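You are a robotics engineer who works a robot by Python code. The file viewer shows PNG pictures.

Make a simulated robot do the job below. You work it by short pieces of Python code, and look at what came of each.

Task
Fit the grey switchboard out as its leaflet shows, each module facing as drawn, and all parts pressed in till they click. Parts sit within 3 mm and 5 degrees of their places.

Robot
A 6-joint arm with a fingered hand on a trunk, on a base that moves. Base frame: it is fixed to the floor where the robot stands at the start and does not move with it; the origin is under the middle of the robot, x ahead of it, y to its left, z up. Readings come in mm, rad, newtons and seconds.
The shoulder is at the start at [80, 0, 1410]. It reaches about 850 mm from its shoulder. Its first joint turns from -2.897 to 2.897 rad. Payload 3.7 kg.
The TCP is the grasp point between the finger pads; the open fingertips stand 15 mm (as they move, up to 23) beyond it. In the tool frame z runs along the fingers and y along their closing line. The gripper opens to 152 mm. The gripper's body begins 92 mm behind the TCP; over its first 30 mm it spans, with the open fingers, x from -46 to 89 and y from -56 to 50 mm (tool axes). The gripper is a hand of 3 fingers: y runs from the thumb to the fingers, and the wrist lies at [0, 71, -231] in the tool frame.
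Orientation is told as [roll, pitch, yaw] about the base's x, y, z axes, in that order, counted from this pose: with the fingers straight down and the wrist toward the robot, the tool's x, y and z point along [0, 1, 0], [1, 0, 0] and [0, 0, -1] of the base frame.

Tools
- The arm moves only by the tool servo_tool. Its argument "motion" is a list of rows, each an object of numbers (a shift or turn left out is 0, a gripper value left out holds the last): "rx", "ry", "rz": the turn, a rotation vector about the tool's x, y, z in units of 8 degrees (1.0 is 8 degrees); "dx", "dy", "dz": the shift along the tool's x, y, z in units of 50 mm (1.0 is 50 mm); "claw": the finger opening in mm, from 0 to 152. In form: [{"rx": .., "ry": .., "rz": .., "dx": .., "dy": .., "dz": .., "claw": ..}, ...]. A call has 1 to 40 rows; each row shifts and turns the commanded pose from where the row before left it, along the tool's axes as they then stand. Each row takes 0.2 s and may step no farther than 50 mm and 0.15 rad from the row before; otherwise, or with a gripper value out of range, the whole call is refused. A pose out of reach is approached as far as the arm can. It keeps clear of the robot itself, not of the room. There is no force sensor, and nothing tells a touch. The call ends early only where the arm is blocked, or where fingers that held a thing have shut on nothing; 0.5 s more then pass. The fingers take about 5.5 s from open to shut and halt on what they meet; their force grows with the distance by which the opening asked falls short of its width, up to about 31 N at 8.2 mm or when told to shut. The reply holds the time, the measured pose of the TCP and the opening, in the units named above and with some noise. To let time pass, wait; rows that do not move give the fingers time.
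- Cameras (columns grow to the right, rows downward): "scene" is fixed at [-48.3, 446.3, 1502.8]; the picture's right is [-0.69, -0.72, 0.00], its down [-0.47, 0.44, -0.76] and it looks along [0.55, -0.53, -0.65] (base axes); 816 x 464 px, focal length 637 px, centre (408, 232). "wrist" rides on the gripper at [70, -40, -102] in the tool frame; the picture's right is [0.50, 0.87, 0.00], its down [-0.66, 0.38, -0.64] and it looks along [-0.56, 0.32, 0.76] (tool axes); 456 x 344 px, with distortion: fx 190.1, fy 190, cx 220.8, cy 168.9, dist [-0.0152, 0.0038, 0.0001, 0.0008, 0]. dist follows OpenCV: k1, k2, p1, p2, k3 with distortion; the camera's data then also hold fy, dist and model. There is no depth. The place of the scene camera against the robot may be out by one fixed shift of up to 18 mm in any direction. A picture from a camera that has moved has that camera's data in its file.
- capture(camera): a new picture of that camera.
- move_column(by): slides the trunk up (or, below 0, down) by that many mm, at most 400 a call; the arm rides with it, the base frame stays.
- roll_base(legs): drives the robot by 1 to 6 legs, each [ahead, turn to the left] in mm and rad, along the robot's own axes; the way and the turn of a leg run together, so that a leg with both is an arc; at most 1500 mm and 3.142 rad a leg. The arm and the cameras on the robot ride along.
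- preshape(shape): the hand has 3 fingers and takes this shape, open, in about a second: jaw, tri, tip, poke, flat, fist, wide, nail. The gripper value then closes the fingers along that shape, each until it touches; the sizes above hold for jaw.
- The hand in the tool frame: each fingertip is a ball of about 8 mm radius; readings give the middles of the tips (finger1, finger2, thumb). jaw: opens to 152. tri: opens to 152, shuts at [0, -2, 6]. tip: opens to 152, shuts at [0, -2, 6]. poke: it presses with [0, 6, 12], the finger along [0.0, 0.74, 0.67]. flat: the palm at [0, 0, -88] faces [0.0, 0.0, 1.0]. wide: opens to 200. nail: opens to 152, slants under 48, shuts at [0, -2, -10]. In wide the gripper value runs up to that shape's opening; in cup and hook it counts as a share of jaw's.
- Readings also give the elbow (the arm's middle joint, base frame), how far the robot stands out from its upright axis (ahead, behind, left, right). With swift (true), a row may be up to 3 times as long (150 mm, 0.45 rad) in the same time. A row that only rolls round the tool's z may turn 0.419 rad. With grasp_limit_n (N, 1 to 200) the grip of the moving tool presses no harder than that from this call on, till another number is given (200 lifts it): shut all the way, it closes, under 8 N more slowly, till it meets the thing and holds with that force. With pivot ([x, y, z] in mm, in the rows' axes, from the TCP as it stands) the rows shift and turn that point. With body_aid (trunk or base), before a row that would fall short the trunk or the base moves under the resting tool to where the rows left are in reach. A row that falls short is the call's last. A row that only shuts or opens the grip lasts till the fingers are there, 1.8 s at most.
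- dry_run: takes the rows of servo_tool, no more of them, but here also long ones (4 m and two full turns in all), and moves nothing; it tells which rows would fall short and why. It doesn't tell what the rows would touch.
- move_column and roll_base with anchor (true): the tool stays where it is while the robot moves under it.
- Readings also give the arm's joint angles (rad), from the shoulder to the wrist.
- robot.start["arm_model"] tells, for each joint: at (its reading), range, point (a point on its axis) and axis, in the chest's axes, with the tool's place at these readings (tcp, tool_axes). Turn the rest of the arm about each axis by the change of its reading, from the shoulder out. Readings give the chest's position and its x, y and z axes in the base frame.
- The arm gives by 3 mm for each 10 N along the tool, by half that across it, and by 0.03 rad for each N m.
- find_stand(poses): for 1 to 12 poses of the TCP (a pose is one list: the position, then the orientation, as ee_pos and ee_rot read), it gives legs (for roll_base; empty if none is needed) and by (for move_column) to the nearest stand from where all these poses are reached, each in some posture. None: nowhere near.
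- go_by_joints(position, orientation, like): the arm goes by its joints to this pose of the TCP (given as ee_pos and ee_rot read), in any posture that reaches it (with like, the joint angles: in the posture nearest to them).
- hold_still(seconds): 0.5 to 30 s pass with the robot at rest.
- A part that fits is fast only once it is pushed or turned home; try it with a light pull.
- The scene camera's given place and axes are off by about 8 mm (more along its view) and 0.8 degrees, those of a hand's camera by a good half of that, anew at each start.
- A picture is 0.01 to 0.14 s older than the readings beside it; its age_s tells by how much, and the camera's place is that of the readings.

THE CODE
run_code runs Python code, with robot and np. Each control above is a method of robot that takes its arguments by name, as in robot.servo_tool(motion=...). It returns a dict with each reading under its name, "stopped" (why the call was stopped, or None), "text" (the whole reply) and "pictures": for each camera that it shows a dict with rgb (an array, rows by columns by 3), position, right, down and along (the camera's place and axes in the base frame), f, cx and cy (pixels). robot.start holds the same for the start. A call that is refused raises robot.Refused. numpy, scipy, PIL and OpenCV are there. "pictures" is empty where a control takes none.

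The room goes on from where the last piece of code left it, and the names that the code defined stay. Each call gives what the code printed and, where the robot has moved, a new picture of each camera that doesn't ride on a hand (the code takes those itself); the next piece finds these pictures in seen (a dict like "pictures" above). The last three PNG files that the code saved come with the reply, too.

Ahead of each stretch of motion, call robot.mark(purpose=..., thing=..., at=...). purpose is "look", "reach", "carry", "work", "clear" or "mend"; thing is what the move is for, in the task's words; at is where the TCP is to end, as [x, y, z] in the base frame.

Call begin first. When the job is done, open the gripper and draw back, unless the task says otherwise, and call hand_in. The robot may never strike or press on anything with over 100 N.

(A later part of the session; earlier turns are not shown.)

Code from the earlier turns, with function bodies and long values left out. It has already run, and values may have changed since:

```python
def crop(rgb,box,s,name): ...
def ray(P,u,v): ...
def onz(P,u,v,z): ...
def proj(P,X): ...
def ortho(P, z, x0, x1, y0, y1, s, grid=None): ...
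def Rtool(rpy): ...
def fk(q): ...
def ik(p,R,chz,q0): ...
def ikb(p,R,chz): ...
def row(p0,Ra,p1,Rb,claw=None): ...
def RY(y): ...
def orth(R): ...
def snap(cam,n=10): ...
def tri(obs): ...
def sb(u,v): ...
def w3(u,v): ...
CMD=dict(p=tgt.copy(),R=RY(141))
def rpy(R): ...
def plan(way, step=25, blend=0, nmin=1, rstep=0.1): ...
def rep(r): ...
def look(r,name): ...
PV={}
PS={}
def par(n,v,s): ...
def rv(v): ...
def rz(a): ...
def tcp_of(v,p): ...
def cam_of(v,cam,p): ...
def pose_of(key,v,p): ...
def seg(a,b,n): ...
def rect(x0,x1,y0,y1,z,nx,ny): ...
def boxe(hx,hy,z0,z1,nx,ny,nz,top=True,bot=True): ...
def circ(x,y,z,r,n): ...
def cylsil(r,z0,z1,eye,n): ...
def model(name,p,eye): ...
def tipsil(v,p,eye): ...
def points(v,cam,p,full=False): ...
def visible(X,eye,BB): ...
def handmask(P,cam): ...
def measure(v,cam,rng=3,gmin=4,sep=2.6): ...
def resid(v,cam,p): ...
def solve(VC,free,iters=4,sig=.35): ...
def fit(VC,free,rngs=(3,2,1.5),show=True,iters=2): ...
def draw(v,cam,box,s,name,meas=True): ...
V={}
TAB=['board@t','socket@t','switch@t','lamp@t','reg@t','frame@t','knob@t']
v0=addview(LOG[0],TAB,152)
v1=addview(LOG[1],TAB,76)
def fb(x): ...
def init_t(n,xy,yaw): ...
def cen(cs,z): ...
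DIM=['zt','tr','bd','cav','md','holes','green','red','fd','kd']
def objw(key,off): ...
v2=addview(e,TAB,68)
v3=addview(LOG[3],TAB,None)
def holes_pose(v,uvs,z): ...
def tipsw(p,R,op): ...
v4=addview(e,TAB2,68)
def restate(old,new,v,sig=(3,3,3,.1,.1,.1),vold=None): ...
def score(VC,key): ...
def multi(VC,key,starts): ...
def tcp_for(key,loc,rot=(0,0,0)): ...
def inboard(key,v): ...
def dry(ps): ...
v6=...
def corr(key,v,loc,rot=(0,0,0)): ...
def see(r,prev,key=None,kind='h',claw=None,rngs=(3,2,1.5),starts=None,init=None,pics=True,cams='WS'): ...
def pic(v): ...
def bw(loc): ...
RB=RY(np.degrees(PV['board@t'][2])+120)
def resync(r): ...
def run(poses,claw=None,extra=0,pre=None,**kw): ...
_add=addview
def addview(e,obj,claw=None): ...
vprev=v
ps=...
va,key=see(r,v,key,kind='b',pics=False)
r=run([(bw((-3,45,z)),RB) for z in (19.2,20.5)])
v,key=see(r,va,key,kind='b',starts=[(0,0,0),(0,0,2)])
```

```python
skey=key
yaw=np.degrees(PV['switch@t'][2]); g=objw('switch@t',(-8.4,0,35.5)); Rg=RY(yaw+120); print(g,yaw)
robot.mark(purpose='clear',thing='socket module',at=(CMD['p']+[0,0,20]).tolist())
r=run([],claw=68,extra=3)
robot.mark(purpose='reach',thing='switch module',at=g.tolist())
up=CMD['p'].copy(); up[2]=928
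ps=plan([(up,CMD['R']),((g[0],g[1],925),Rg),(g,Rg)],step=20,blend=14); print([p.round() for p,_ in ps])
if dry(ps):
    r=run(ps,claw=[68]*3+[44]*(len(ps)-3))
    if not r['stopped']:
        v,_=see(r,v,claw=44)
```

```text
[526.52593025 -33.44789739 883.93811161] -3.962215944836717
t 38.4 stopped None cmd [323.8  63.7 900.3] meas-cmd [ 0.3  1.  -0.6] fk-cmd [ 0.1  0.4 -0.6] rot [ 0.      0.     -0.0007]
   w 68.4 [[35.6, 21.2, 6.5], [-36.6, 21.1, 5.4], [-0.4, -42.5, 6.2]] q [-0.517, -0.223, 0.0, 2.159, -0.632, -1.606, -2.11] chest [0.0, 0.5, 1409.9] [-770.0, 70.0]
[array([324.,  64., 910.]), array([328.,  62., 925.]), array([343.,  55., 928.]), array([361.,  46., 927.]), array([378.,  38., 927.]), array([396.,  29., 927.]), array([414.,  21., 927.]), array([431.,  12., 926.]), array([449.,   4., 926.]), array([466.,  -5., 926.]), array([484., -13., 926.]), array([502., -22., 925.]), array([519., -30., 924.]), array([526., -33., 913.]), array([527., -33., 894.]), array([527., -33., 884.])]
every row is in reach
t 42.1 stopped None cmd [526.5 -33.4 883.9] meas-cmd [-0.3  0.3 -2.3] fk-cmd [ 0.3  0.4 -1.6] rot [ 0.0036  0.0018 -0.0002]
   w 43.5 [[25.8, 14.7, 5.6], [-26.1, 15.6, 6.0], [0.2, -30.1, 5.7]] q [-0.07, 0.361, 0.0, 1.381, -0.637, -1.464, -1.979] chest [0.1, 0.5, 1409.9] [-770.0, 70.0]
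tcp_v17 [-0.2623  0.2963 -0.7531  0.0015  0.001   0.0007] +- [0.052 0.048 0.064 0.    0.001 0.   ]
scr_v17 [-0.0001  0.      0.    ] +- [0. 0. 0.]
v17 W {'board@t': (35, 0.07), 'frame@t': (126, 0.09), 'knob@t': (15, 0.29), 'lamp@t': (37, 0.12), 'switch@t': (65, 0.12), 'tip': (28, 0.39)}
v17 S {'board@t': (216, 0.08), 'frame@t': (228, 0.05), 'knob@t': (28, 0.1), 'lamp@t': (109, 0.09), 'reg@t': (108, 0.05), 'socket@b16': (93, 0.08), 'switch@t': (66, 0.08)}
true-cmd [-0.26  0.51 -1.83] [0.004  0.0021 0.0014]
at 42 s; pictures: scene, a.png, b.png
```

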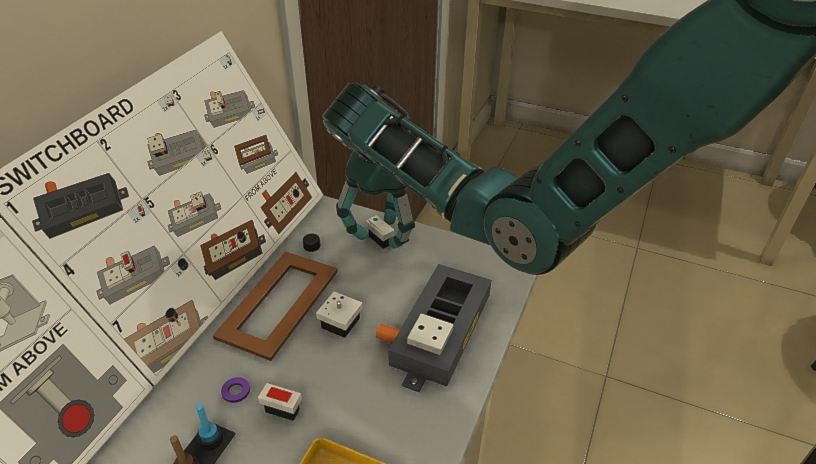

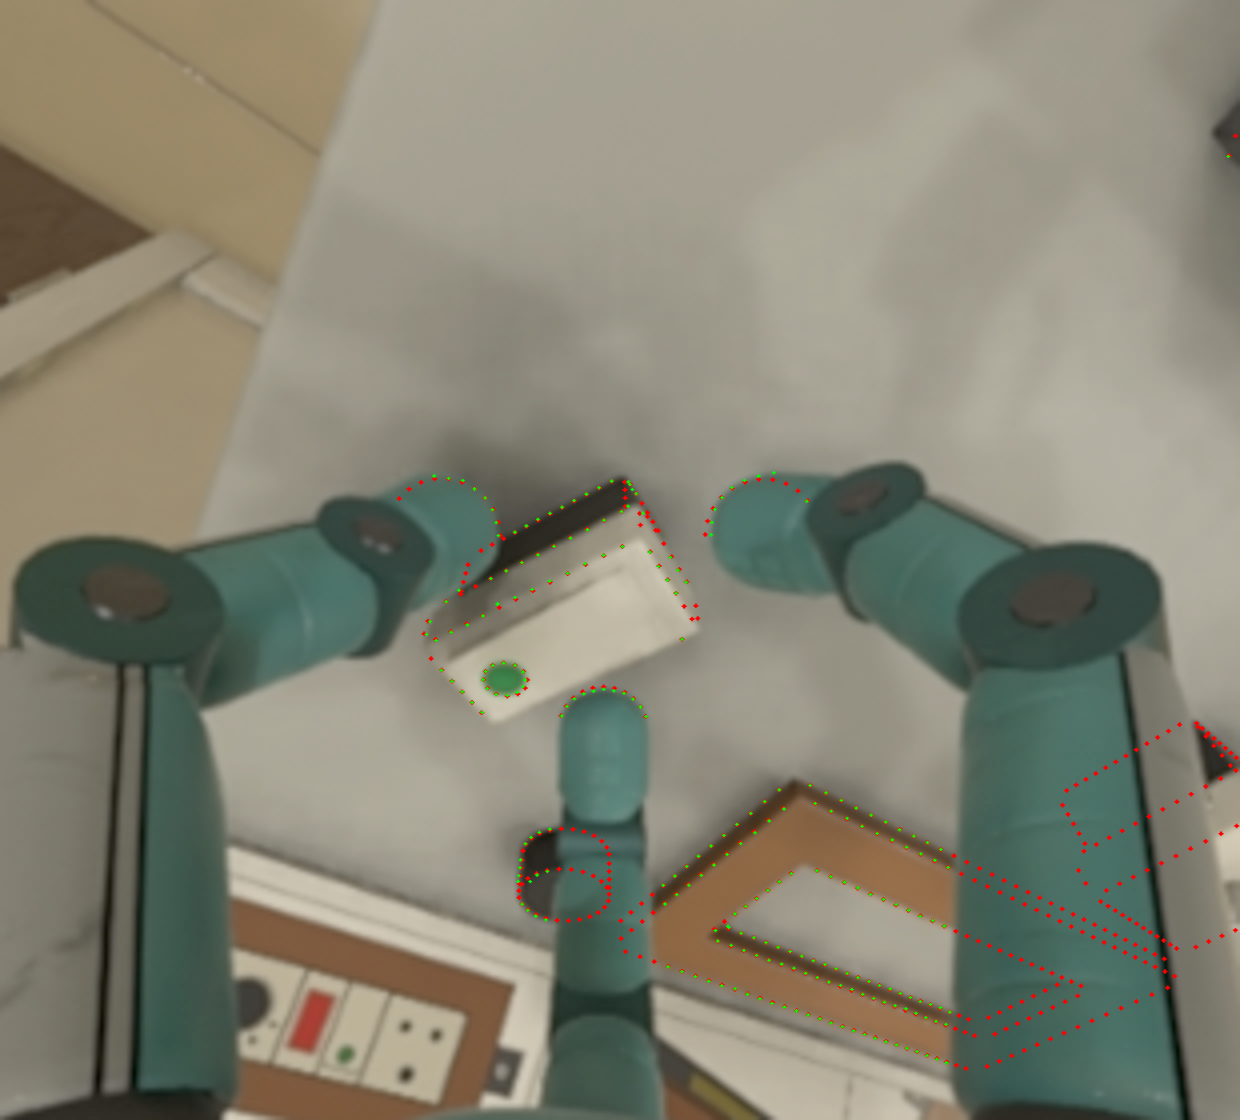

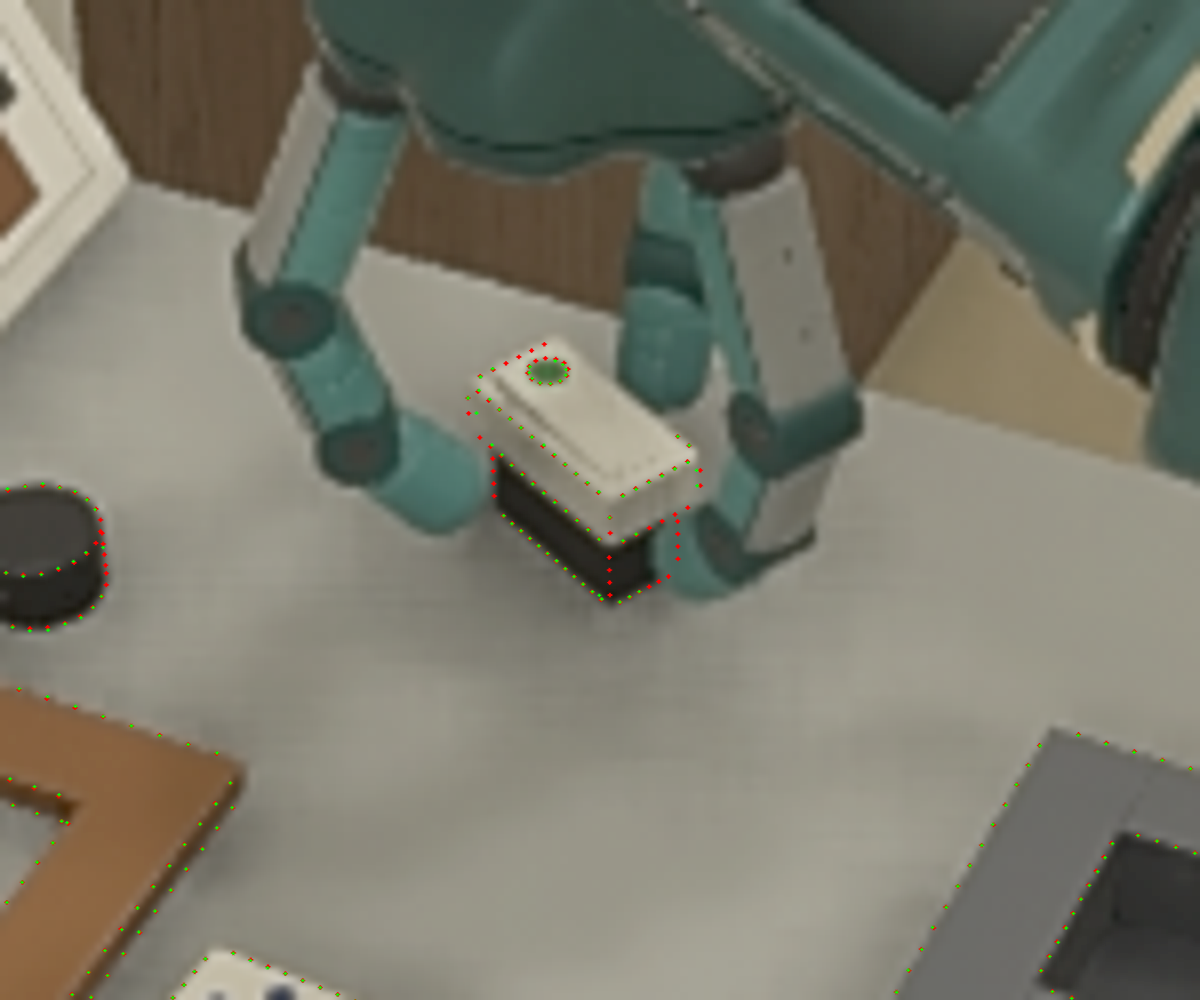

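```python
r=run([(g+[0,-.3,1.0],Rg)],claw=0,extra=2,grasp_limit_n=8)
v,key=see(r,v,'switch@t',starts=[(0,0,0),(2,0,1),(0,0,2),(-2,0,1)])
```

```text
t 43.1 stopped None cmd [526.5 -33.7 884.9] meas-cmd [ 0.6 -0.8 -1.5] fk-cmd [ 0.1  0.6 -0.5] rot [0.0023 0.0022 0.0028]
   w 19.6 [[16.3, 9.7, 7.0], [-18.4, 10.8, 7.3], [0.5, -19.0, 6.7]] q [-0.07, 0.361, 0.0, 1.389, -0.637, -1.471, -1.983] chest [-0.3, 0.5, 1409.9] [-770.0, 70.0]
score 63.17346686086262
tcp_v18 [-0.5344  0.775  -0.1371  0.0011  0.0006  0.0009] +- [0.094 0.078 0.102 0.001 0.001 0.001]
scr_v18 [-0.0001  0.      0.    ] +- [0. 0. 0.]
switch@h18 [ 10.5782   1.9635 -35.9636  -0.006    0.0003   0.0465] +- [0.171 0.144 0.162 0.005 0.006 0.006]
v18 W {'board@t': (36, 0.09), 'frame@t': (109, 0.08), 'knob@t': (12, 0.32), 'lamp@t': (39, 0.12), 'switch@h18': (43, 0.1)}
v18 S {'board@t': (216, 0.08), 'frame@t': (228, 0.05), 'knob@t': (28, 0.1), 'lamp@t': (109, 0.09), 'reg@t': (108, 0.05), 'socket@b16': (93, 0.08), 'switch@h18': (35, 0.06)}
true-cmd [-0.35  0.77 -0.67] [0.0031 0.0019 0.0021]
in board [ 155.477 -126.28   -31.489] [-0.002  0.003 -0.424]
at 43 s; pictures: scene, a.png, b.png
```

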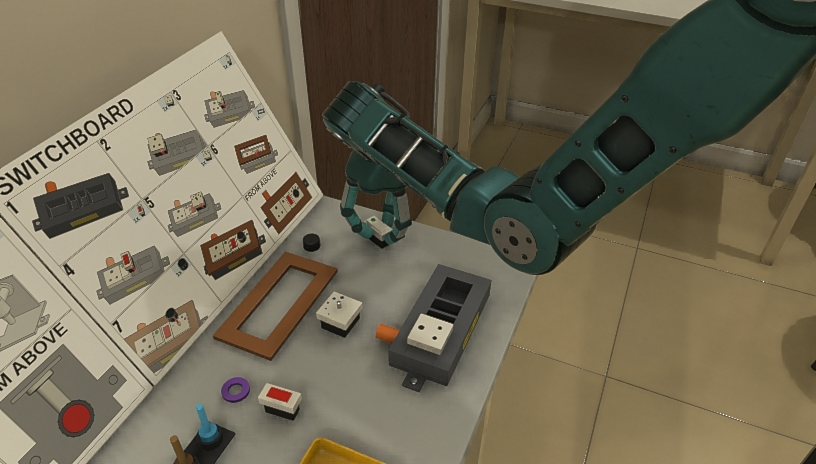

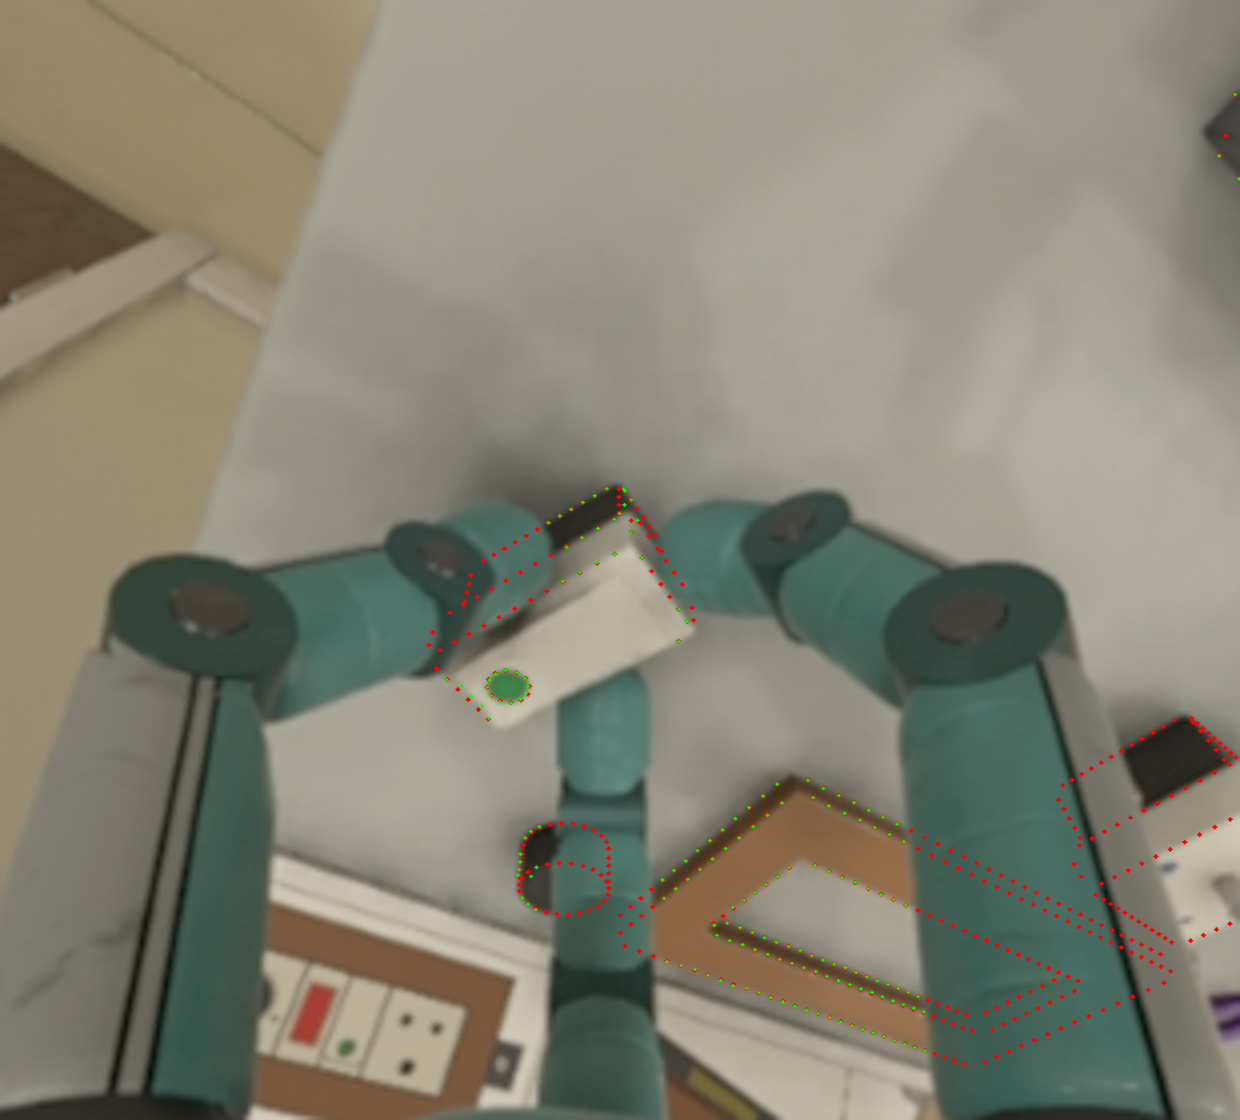

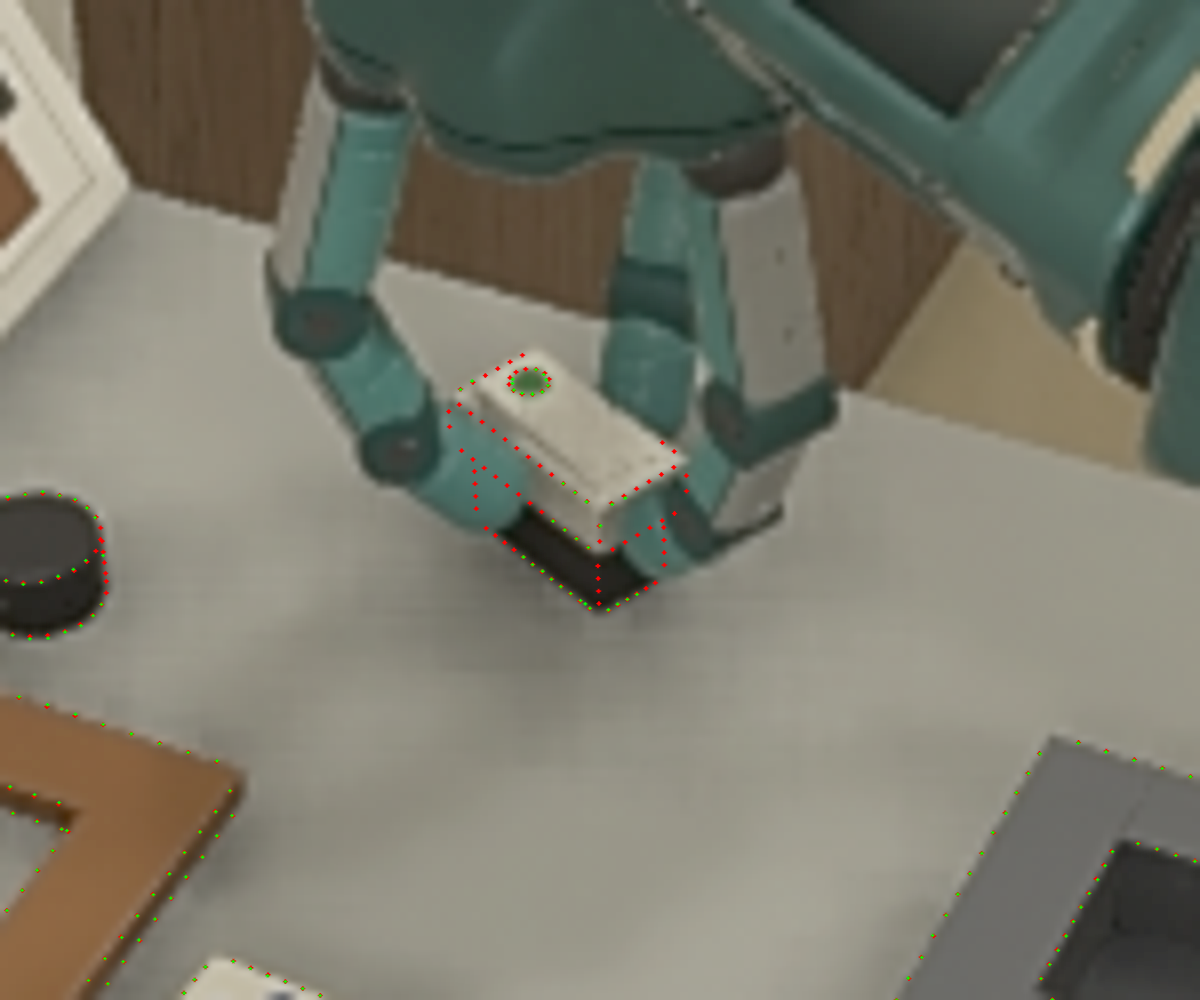

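```python
p1,R1=tcp_for(key,(0,10.3,6))
ps=plan([(CMD['p']+[0,0,48],CMD['R']),(p1+[0,0,14],R1),(p1,R1)],step=18,blend=12); print([p.round() for p,_ in ps])
if dry(ps):
    robot.mark(purpose='carry',thing='switch module',at=(p1-[0,0,11]).tolist())
    r=run(ps)
    v,key=see(r,v,key,starts=[(0,0,0),(1.5,0,1),(0,0,2),(-1.5,0,1)])
```

```text
[array([527., -34., 894.]), array([527., -34., 912.]), array([525., -33., 928.]), array([513., -30., 933.]), array([496., -24., 933.]), array([479., -19., 934.]), array([462., -14., 934.]), array([445.,  -8., 934.]), array([428.,  -3., 934.]), array([411.,   2., 935.]), array([394.,   8., 935.]), array([377.,  13., 935.]), array([360.,  18., 935.]), array([343.,  23., 936.]), array([332.,  27., 930.]), array([331.,  27., 922.])]
every row is in reach
t 46.8 stopped None cmd [331.   27.2 921.7] meas-cmd [ 0.6 -0.6 -1.9] fk-cmd [ 0.4 -0.  -1.2] rot [-0.0011  0.0021 -0.0052]
   w 23.3 [[14.9, 8.8, 5.7], [-17.5, 9.6, 4.8], [0.2, -19.1, 6.1]] q [-0.342, -0.22, 0.0, 2.241, -0.579, -1.614, -2.251] chest [0.3, 0.6, 1409.9] [-770.0, 70.0]
score 42.39681787146376
tcp_v19 [ 0.5327 -0.1811  0.0936 -0.0002  0.0006 -0.0012] +- [0.056 0.048 0.087 0.001 0.001 0.   ]
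scr_v19 [-0.0001  0.      0.0001] +- [0. 0. 0.]
switch@h19 [ 11.3103   1.9963 -34.9557   0.0013   0.0131   0.0307] +- [0.191 0.403 0.14  0.011 0.007 0.006]
v19 W {'board@t': (130, 0.09), 'frame@t': (46, 0.06), 'knob@t': (19, 0.21), 'lamp@t': (16, 0.13), 'reg@t': (60, 0.13), 'socket@b16': (17, 0.14), 'switch@h19': (35, 0.19)}
v19 S {'board@t': (114, 0.1), 'frame@t': (228, 0.06), 'knob@t': (28, 0.09), 'lamp@t': (109, 0.09), 'reg@t': (109, 0.04), 'socket@b16': (86, 0.09), 'switch@h19': (21, 0.09)}
true-cmd [ 0.79 -0.35 -0.74] [ 0.0001  0.0021 -0.0044]
in board [1.264 9.646 6.245] [ 0.008  0.015 -0.02 ]
at 47 s; pictures: scene, a.png, b.png
```

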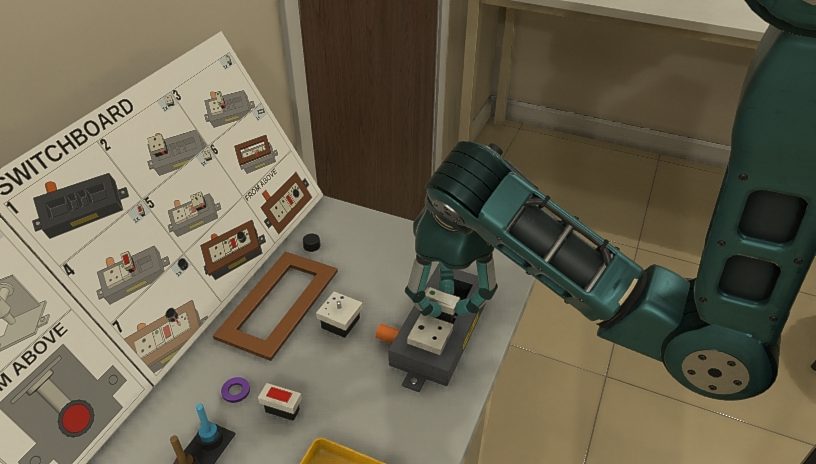

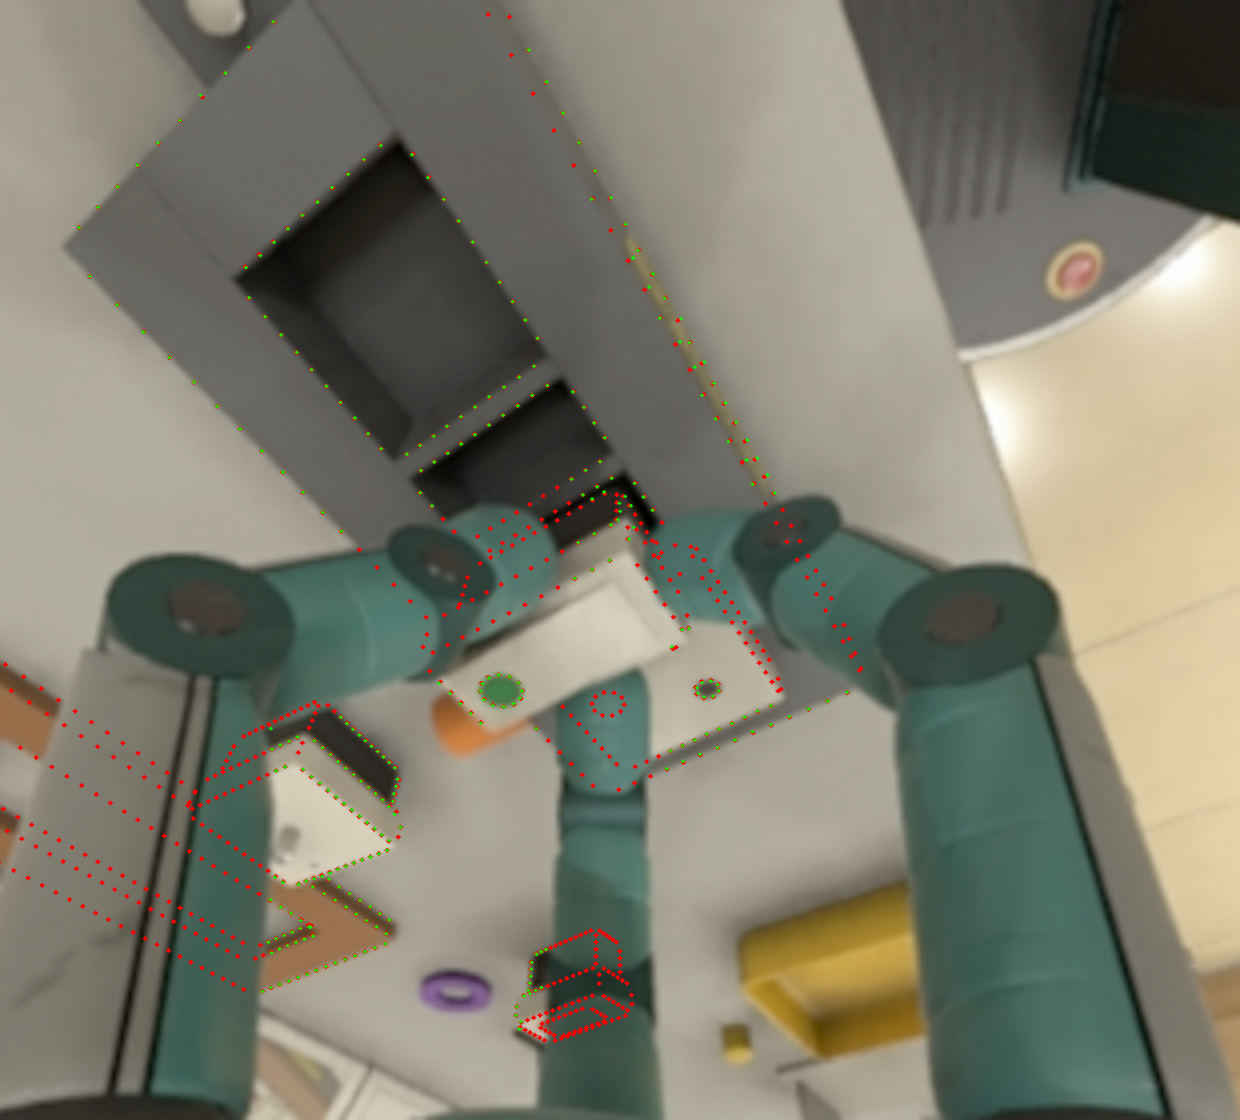

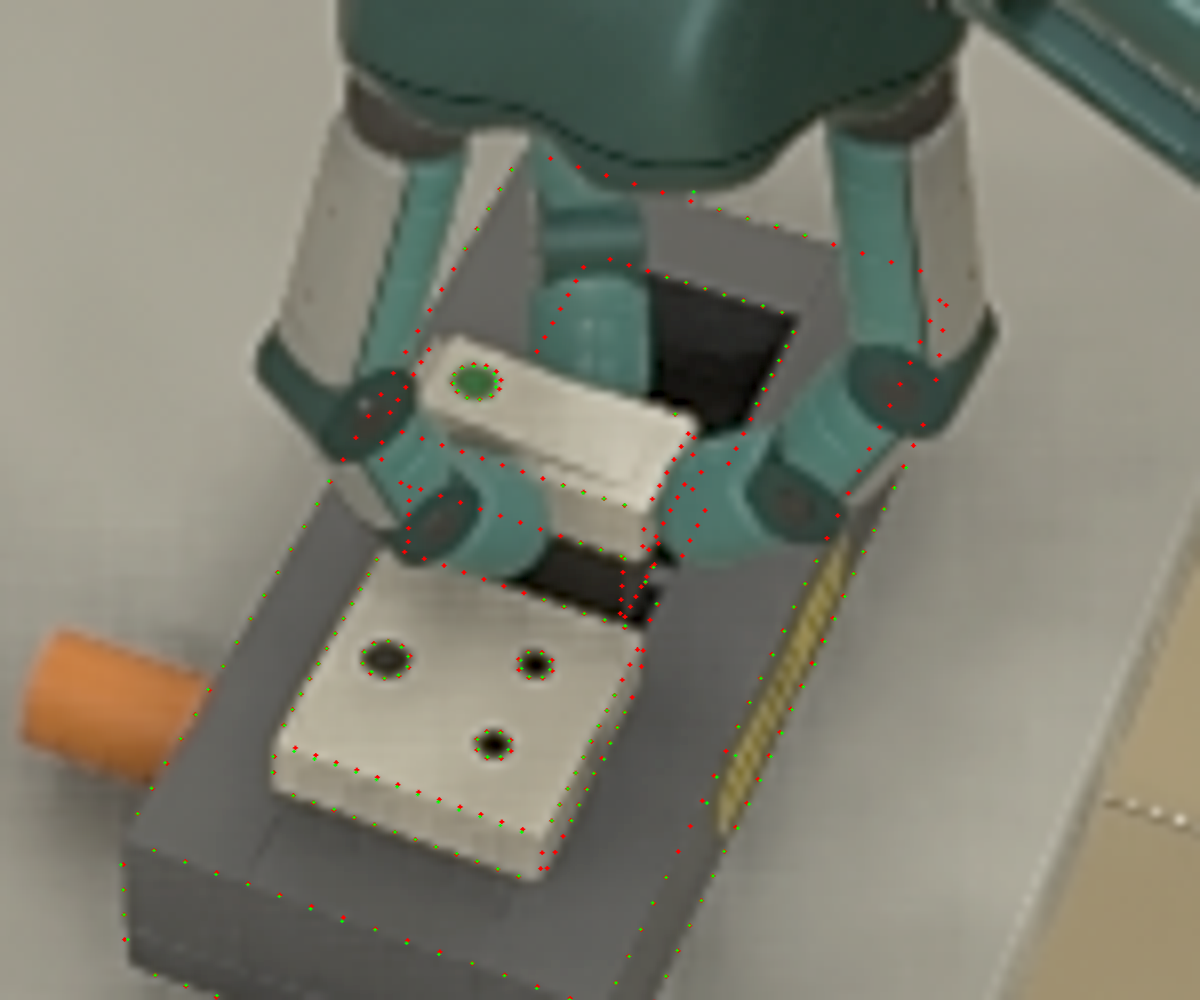

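```python
_model=model
def model(name,p,eye):
    if name!='switch': return _model(name,p,eye)
    px,pw,pn,bx,bw_,bn,hb,ht=p['md']
    E=boxe(px,pn,hb,ht,20,8,3)+boxe(bx,bn,0,hb,20,6,5,top=False); B=[((-px,-pn,hb),(px,pn,ht)),((-bx,-bn,0),(bx,bn,hb))]
    a,b,h,ph,xc=p['rock']; g=p['green']; R=rv([0,-ph,0])
    for x,t in rect(-a,a,-b,b,0,16,7)+[circ(g[0],0,.3,g[2],16)]: E.append((x@R.T+[xc,0,ht+h],t@R.T))
    for k in range(6):
        x0=-a+2*a*k/6; B.append(((xc+x0+.1,-b,ht),(xc+a-.3,b,ht+h+x0*np.sin(ph)-.05)))
    return E,B
par('rock',[16.5,7.8,3,.1,0],[2,2,2,.1,1])
Vs=[(v0,'S'),(v1,'W'),(v2,'W'),(v3,'W'),(V['v17'],'W'),(V['v17'],'S')]
fit(Vs,['rock','green'],(3,2,2),show=False)
ALL=[(v0,'S'),(v0,'W'),(v1,'W'),(v2,'W'),(v4,'W'),(V['v14'],'W'),(V['v14'],'S'),(V['v17'],'W'),(V['v17'],'S'),(v6,'W'),(v6,'S'),(v,'W'),(v,'S')]
for vv in (V['v17'],v): vv['obj']=['socket@b14' if k.startswith('socket') else k for k in vv['obj']]
names=sorted({x['name'] for x,_ in ALL})
free=['he','sc','rock']+DIM+TAB+['socket@t2','socket@b14','socket@h6',key]+['tcp_'+n for n in names]+['tip_'+n for n in names if 'tip_'+n in PV]
fit(ALL,free,(2,1.5)); print(inboard(key,v))
draw(v2,'W',(0,10,150,110),8,'c.png'); draw(v,'W',(160,100,280,200),10,'a.png'); draw(v,'S',(405,270,475,340),14,'b.png')
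```

```text
he [-1.8385  2.3846 -1.2577  0.0028 -0.0076  0.0006] +- [0.154 0.146 0.285 0.001 0.001 0.001]
sc [16.3819  3.4273  6.2857  0.0015  0.0161  0.0047] +- [1.021 1.187 1.023 0.    0.    0.001]
rock [17.9216  7.9853  3.325   0.0843  0.0369] +- [0.119 0.029 0.078 0.006 0.126]
zt [847.89] +- [0.462]
tr [9.12] +- [0.087]
bd [39.95 84.87 31.29] +- [0.076 0.16  0.093]
cav [19.37 20.43  9.14 22.49] +- [0.04  0.045 0.028 0.044]
md [22.41 22.17 10.89 18.46 19.66  8.37 19.42 30.91] +- [0.045 0.045 0.032 0.048 0.058 0.042 0.063 0.073]
holes [12.97 -8.81  8.82  3.72  2.73] +- [0.064 0.049 0.045 0.04  0.029]
green [11.12  4.    3.72] +- [0.128 3.    0.032]
red [13.87  6.99  1.5 ] +- [0.069 0.054 0.081]
fd [44.88 89.81 23.07 68.21  6.46] +- [0.088 0.17  0.051 0.135 0.042]
kd [12.96 13.96] +- [0.069 0.128]
board@t [344.17  23.72   0.4 ] +- [0.223 0.297 0.001]
socket@t [462.93  33.96   0.4 ] +- [0.235 0.302 0.003]
switch@t [535.04 -33.75  -0.07] +- [0.324 0.274 0.002]
lamp@t [384.26 254.79   0.49] +- [0.366 0.641 0.002]
reg@t [444.43 117.61   0.34] +- [0.254 0.413 0.002]
frame@t [531.59 158.13   0.4 ] +- [0.365 0.496 0.001]
knob@t [596.85  52.11   0.01] +- [0.434 0.396 0.3  ]
socket@t2 [450.82 -26.66   0.42] +- [0.226 0.243 0.002]
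socket@b14 [ -0.0194  44.7562 -18.6274  -0.0057  -0.0064   0.0008] +- [0.1   0.131 0.088 0.003 0.003 0.002]
socket@h6 [  6.9322   3.6249 -31.5342  -0.0176   0.0323  -0.0481] +- [0.208 0.251 0.392 0.004 0.005 0.004]
switch@h19 [ 11.2869   2.339  -35.4141   0.0025   0.0174   0.0352] +- [0.233 0.373 0.398 0.009 0.005 0.004]
tcp_v0 [ 0.2624  0.1225  0.3408  0.0001 -0.002   0.0012] +- [0.273 0.256 0.312 0.001 0.001 0.001]
tcp_v1 [-0.2252 -0.0775 -0.4299  0.0001 -0.0003 -0.0004] +- [0.207 0.191 0.193 0.001 0.001 0.001]
tcp_v14 [-0.2201  0.0403  0.2435 -0.0004 -0.0005 -0.0006] +- [0.252 0.235 0.203 0.001 0.001 0.001]
tcp_v17 [-0.3348  0.2888 -0.8002  0.0013  0.0008  0.0013] +- [0.249 0.236 0.205 0.001 0.001 0.001]
tcp_v19 [ 0.4671 -0.2899 -0.074   0.      0.0003 -0.0006] +- [0.239 0.212 0.201 0.001 0.001 0.001]
tcp_v2 [-0.2147 -0.3536  0.2279 -0.0008  0.0001  0.0005] +- [0.205 0.191 0.195 0.001 0.001 0.001]
tcp_v4 [ 0.1821 -0.2331  0.2284  0.0004  0.0009 -0.0001] +- [0.212 0.203 0.202 0.001 0.001 0.001]
tcp_v6 [ 0.0528  0.4835  0.2514  0.0006 -0.0001 -0.0012] +- [0.255 0.231 0.211 0.001 0.001 0.001]
tip_v0 [-0.5682 -0.0686  0.0526 -0.0028 -0.0338  0.01   -0.1884  0.5442  0.1011] +- [0.161 0.175 0.224 0.21  0.194 0.21  0.164 0.164 0.223]
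tip_v1 [ 0.2076  0.0139  0.0442 -0.0871  0.0389 -0.0947 -0.0296 -0.2117 -0.035 ] +- [0.158 0.155 0.229 0.215 0.175 0.209 0.157 0.139 0.228]
tip_v14 [ 0.2256 -0.0619  0.0837 -0.123  -0.001  -0.1052  0.1086 -0.3013  0.055 ] +- [0.207 0.18  0.231 0.192 0.185 0.214 0.174 0.165 0.231]
tip_v17 [ 0.2367  0.0864  0.0501 -0.0912  0.1098 -0.1146 -0.0279 -0.2114  0.003 ] +- [0.207 0.164 0.231 0.183 0.168 0.218 0.195 0.178 0.238]
tip_v2 [ 0.2988  0.2291 -0.0249  0.009   0.022  -0.0104  0.0358 -0.1517  0.0062] +- [0.184 0.165 0.23  0.216 0.174 0.219 0.157 0.141 0.229]
tip_v4 [ 0.0348  0.0196  0.0005  0.0085  0.0443 -0.0121  0.0283 -0.093   0.0011] +- [0.236 0.231 0.243 0.191 0.191 0.221 0.17  0.185 0.231]
v0 S {'board@t': (271, 0.06), 'frame@t': (228, 0.06), 'knob@t': (28, 0.09), 'lamp@t': (109, 0.08), 'reg@t': (108, 0.04), 'socket@t': (135, 0.07), 'switch@t': (130, 0.09)}
v0 W {'board@t': (150, 0.1), 'frame@t': (69, 0.07), 'knob@t': (25, 0.11), 'lamp@t': (45, 0.22), 'reg@t': (63, 0.11), 'socket@t': (92, 0.15), 'switch@t': (83, 0.16), 'tip': (29, 0.16)}
v1 W {'board@t': (160, 0.07), 'frame@t': (109, 0.08), 'lamp@t': (47, 0.12), 'reg@t': (57, 0.07), 'socket@t': (91, 0.11), 'switch@t': (102, 0.11), 'tip': (28, 0.11)}
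v2 W {'board@t': (106, 0.07), 'frame@t': (165, 0.06), 'lamp@t': (55, 0.14), 'reg@t': (48, 0.09), 'socket@t2': (66, 0.16), 'switch@t': (100, 0.18), 'tip': (31, 0.25)}
v4 W {'board@t': (38, 0.1), 'frame@t': (171, 0.06), 'lamp@t': (27, 0.13), 'reg@t': (32, 0.08), 'socket@t2': (88, 0.12), 'switch@t': (23, 0.14), 'tip': (23, 0.23)}
v14 W {'board@t': (105, 0.08), 'frame@t': (46, 0.09), 'lamp@t': (45, 0.16), 'reg@t': (40, 0.11), 'socket@b14': (94, 0.06), 'tip': (26, 0.29)}
v14 S {'board@t': (99, 0.08), 'frame@t': (228, 0.07), 'knob@t': (28, 0.1), 'lamp@t': (109, 0.07), 'reg@t': (109, 0.04), 'socket@b14': (87, 0.11), 'switch@t': (129, 0.09)}
v17 W {'board@t': (35, 0.07), 'frame@t': (126, 0.09), 'knob@t': (15, 0.27), 'lamp@t': (46, 0.08), 'switch@t': (112, 0.09), 'tip': (25, 0.18)}
v17 S {'board@t': (216, 0.07), 'frame@t': (228, 0.06), 'knob@t': (28, 0.13), 'lamp@t': (109, 0.08), 'reg@t': (108, 0.05), 'socket@b14': (93, 0.07), 'switch@t': (111, 0.09)}
v6 W {'board@t': (136, 0.08), 'frame@t': (46, 0.07), 'lamp@t': (64, 0.14), 'reg@t': (22, 0.08), 'socket@h6': (77, 0.14)}
v6 S {'board@t': (99, 0.11), 'frame@t': (228, 0.06), 'knob@t': (28, 0.1), 'lamp@t': (109, 0.07), 'reg@t': (109, 0.04), 'socket@h6': (49, 0.08), 'switch@t': (129, 0.1)}
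v19 W {'board@t': (127, 0.08), 'frame@t': (46, 0.06), 'knob@t': (20, 0.16), 'lamp@t': (16, 0.1), 'reg@t': (60, 0.1), 'socket@b14': (24, 0.12), 'switch@h19': (64, 0.13)}
v19 S {'board@t': (113, 0.09), 'frame@t': (228, 0.06), 'knob@t': (28, 0.1), 'lamp@t': (109, 0.07), 'reg@t': (109, 0.04), 'socket@b14': (86, 0.09), 'switch@h19': (54, 0.09)}
(array([1.14826434, 9.7056035 , 6.21306152]), array([ 0.00985554,  0.01835747, -0.015719  ]))
at 47 s; pictures: c.png, a.png, b.png
```

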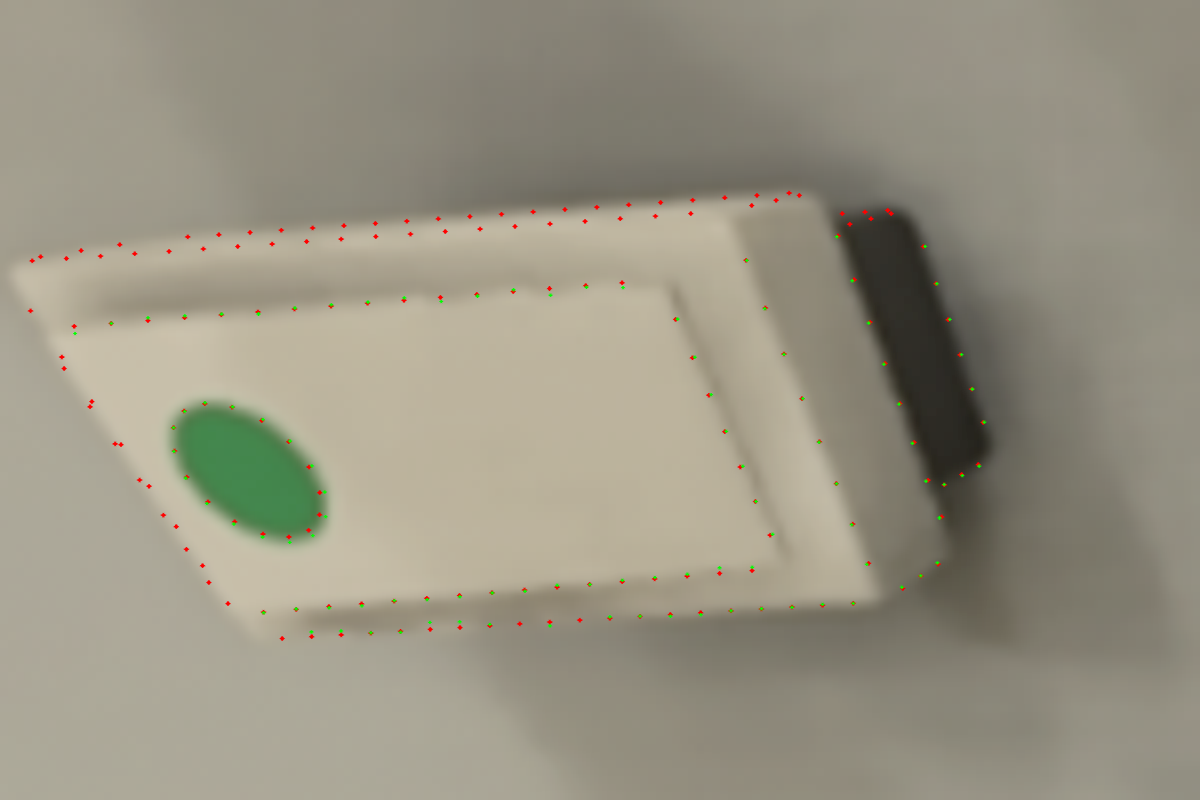

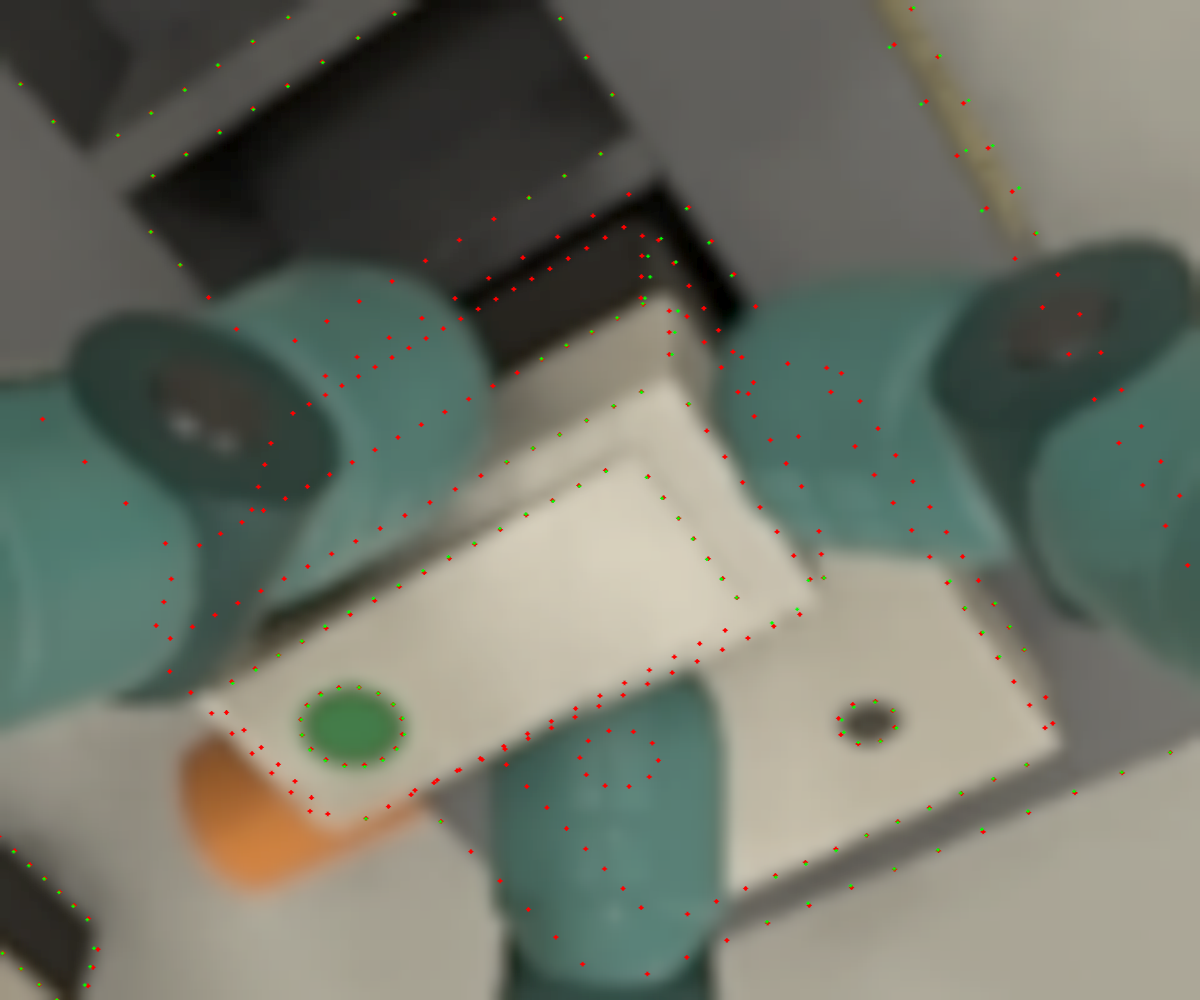

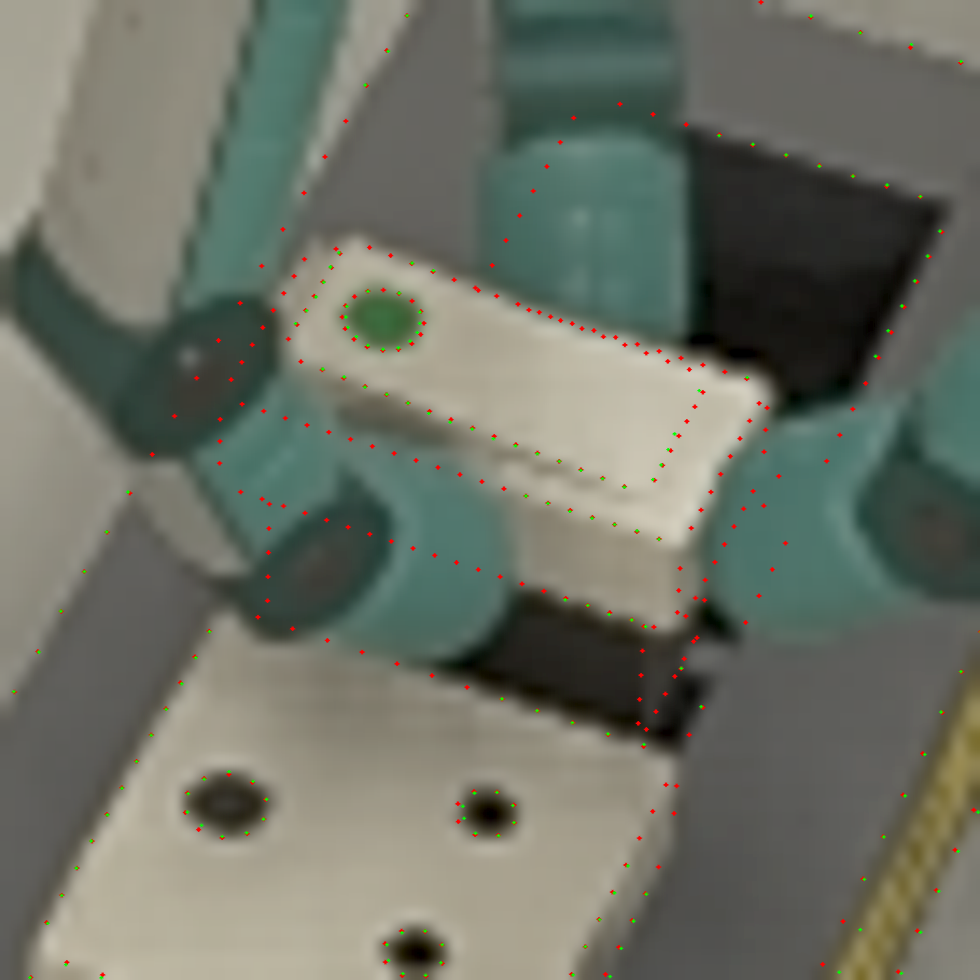

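```python
for n in ('he','sc'): pass
RB=RY(np.degrees(PV['board@t'][2])+120)
r=run([corr(key,v,(0,11.15,z)) for z in (4,2.2,1.3)])
v,key=see(r,v,key,pics=False)
pos,rot=inboard(key,v)
if np.abs(pos[:2]-[0,11.15]).max()<1.2:
    r=run([corr(key,v,(0,11.15,z)) for z in (.9,-.5,-2,-3.8,-5.2)])
    v,key=see(r,v,key)
```

```text
t 47.9 stopped None cmd [328.8  28.  916.6] meas-cmd [ 0.3 -0.2 -1.5] fk-cmd [ 1.   0.3 -0.4] rot [-0.0019  0.0055  0.002 ]
   w 23.9 [[14.9, 8.8, 5.7], [-17.5, 9.6, 4.8], [0.2, -19.1, 6.1]] q [-0.361, -0.244, 0.0, 2.238, -0.59, -1.574, -2.234] chest [0.0, 0.6, 1409.9] [-770.0, 70.0]
tcp_v20 [ 0.5753  0.0181 -0.0879 -0.0013  0.0011 -0.0001] +- [0.052 0.046 0.085 0.001 0.001 0.   ]
scr_v20 [-0.0001  0.      0.0001] +- [0. 0. 0.]
switch@h20 [ 11.5198   2.6759 -35.1389   0.0123   0.0094   0.0375] +- [0.206 0.332 0.103 0.009 0.006 0.004]
v20 W {'board@t': (124, 0.11), 'frame@t': (38, 0.04), 'knob@t': (14, 0.21), 'lamp@t': (21, 0.15), 'reg@t': (55, 0.1), 'socket@b14': (28, 0.11), 'switch@h20': (60, 0.12)}
v20 S {'board@t': (98, 0.09), 'frame@t': (228, 0.06), 'knob@t': (28, 0.1), 'lamp@t': (109, 0.08), 'reg@t': (108, 0.04), 'socket@b14': (85, 0.1), 'switch@h20': (55, 0.09)}
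true-cmd [ 0.97  0.05 -0.59] [-0.003   0.0039  0.0005]
in board [ 0.539 11.83   1.857] [ 0.008 -0.005  0.007]
t 49.4 stopped None cmd [328.6  27.6 909.6] meas-cmd [ 2.   0.1 -0.2] fk-cmd [ 1.9  0.7 -0.6] rot [ 0.0007 -0.0038 -0.0001]
   w 24.6 [[14.9, 8.8, 5.7], [-17.5, 9.6, 4.8], [0.2, -19.1, 6.1]] q [-0.368, -0.251, 0.0, 2.213, -0.602, -1.55, -2.203] chest [-0.6, 0.4, 1409.9] [-770.0, 70.0]
tcp_v21 [-0.887  -0.3586 -0.647  -0.0005 -0.0001 -0.0006] +- [0.048 0.044 0.079 0.001 0.001 0.   ]
scr_v21 [-0.0001  0.      0.0001] +- [0. 0. 0.]
switch@h21 [ 11.0172   2.7127 -35.0447   0.015    0.0226   0.034 ] +- [0.238 0.346 0.111 0.009 0.007 0.004]
v21 W {'board@t': (124, 0.12), 'frame@t': (39, 0.06), 'knob@t': (13, 0.25), 'lamp@t': (18, 0.17), 'reg@t': (60, 0.13), 'socket@b14': (39, 0.1), 'switch@h21': (64, 0.13)}
v21 S {'board@t': (92, 0.1), 'frame@t': (228, 0.06), 'knob@t': (28, 0.1), 'lamp@t': (109, 0.07), 'reg@t': (109, 0.04), 'socket@b14': (80, 0.1), 'switch@h21': (44, 0.11)}
true-cmd [ 1.07  0.09 -0.59] [ 0.0006 -0.0042 -0.0016]
in board [-0.081 11.177 -5.013] [ 0.003  0.004 -0.006]
at 49 s; pictures: scene, a.png, b.png
```

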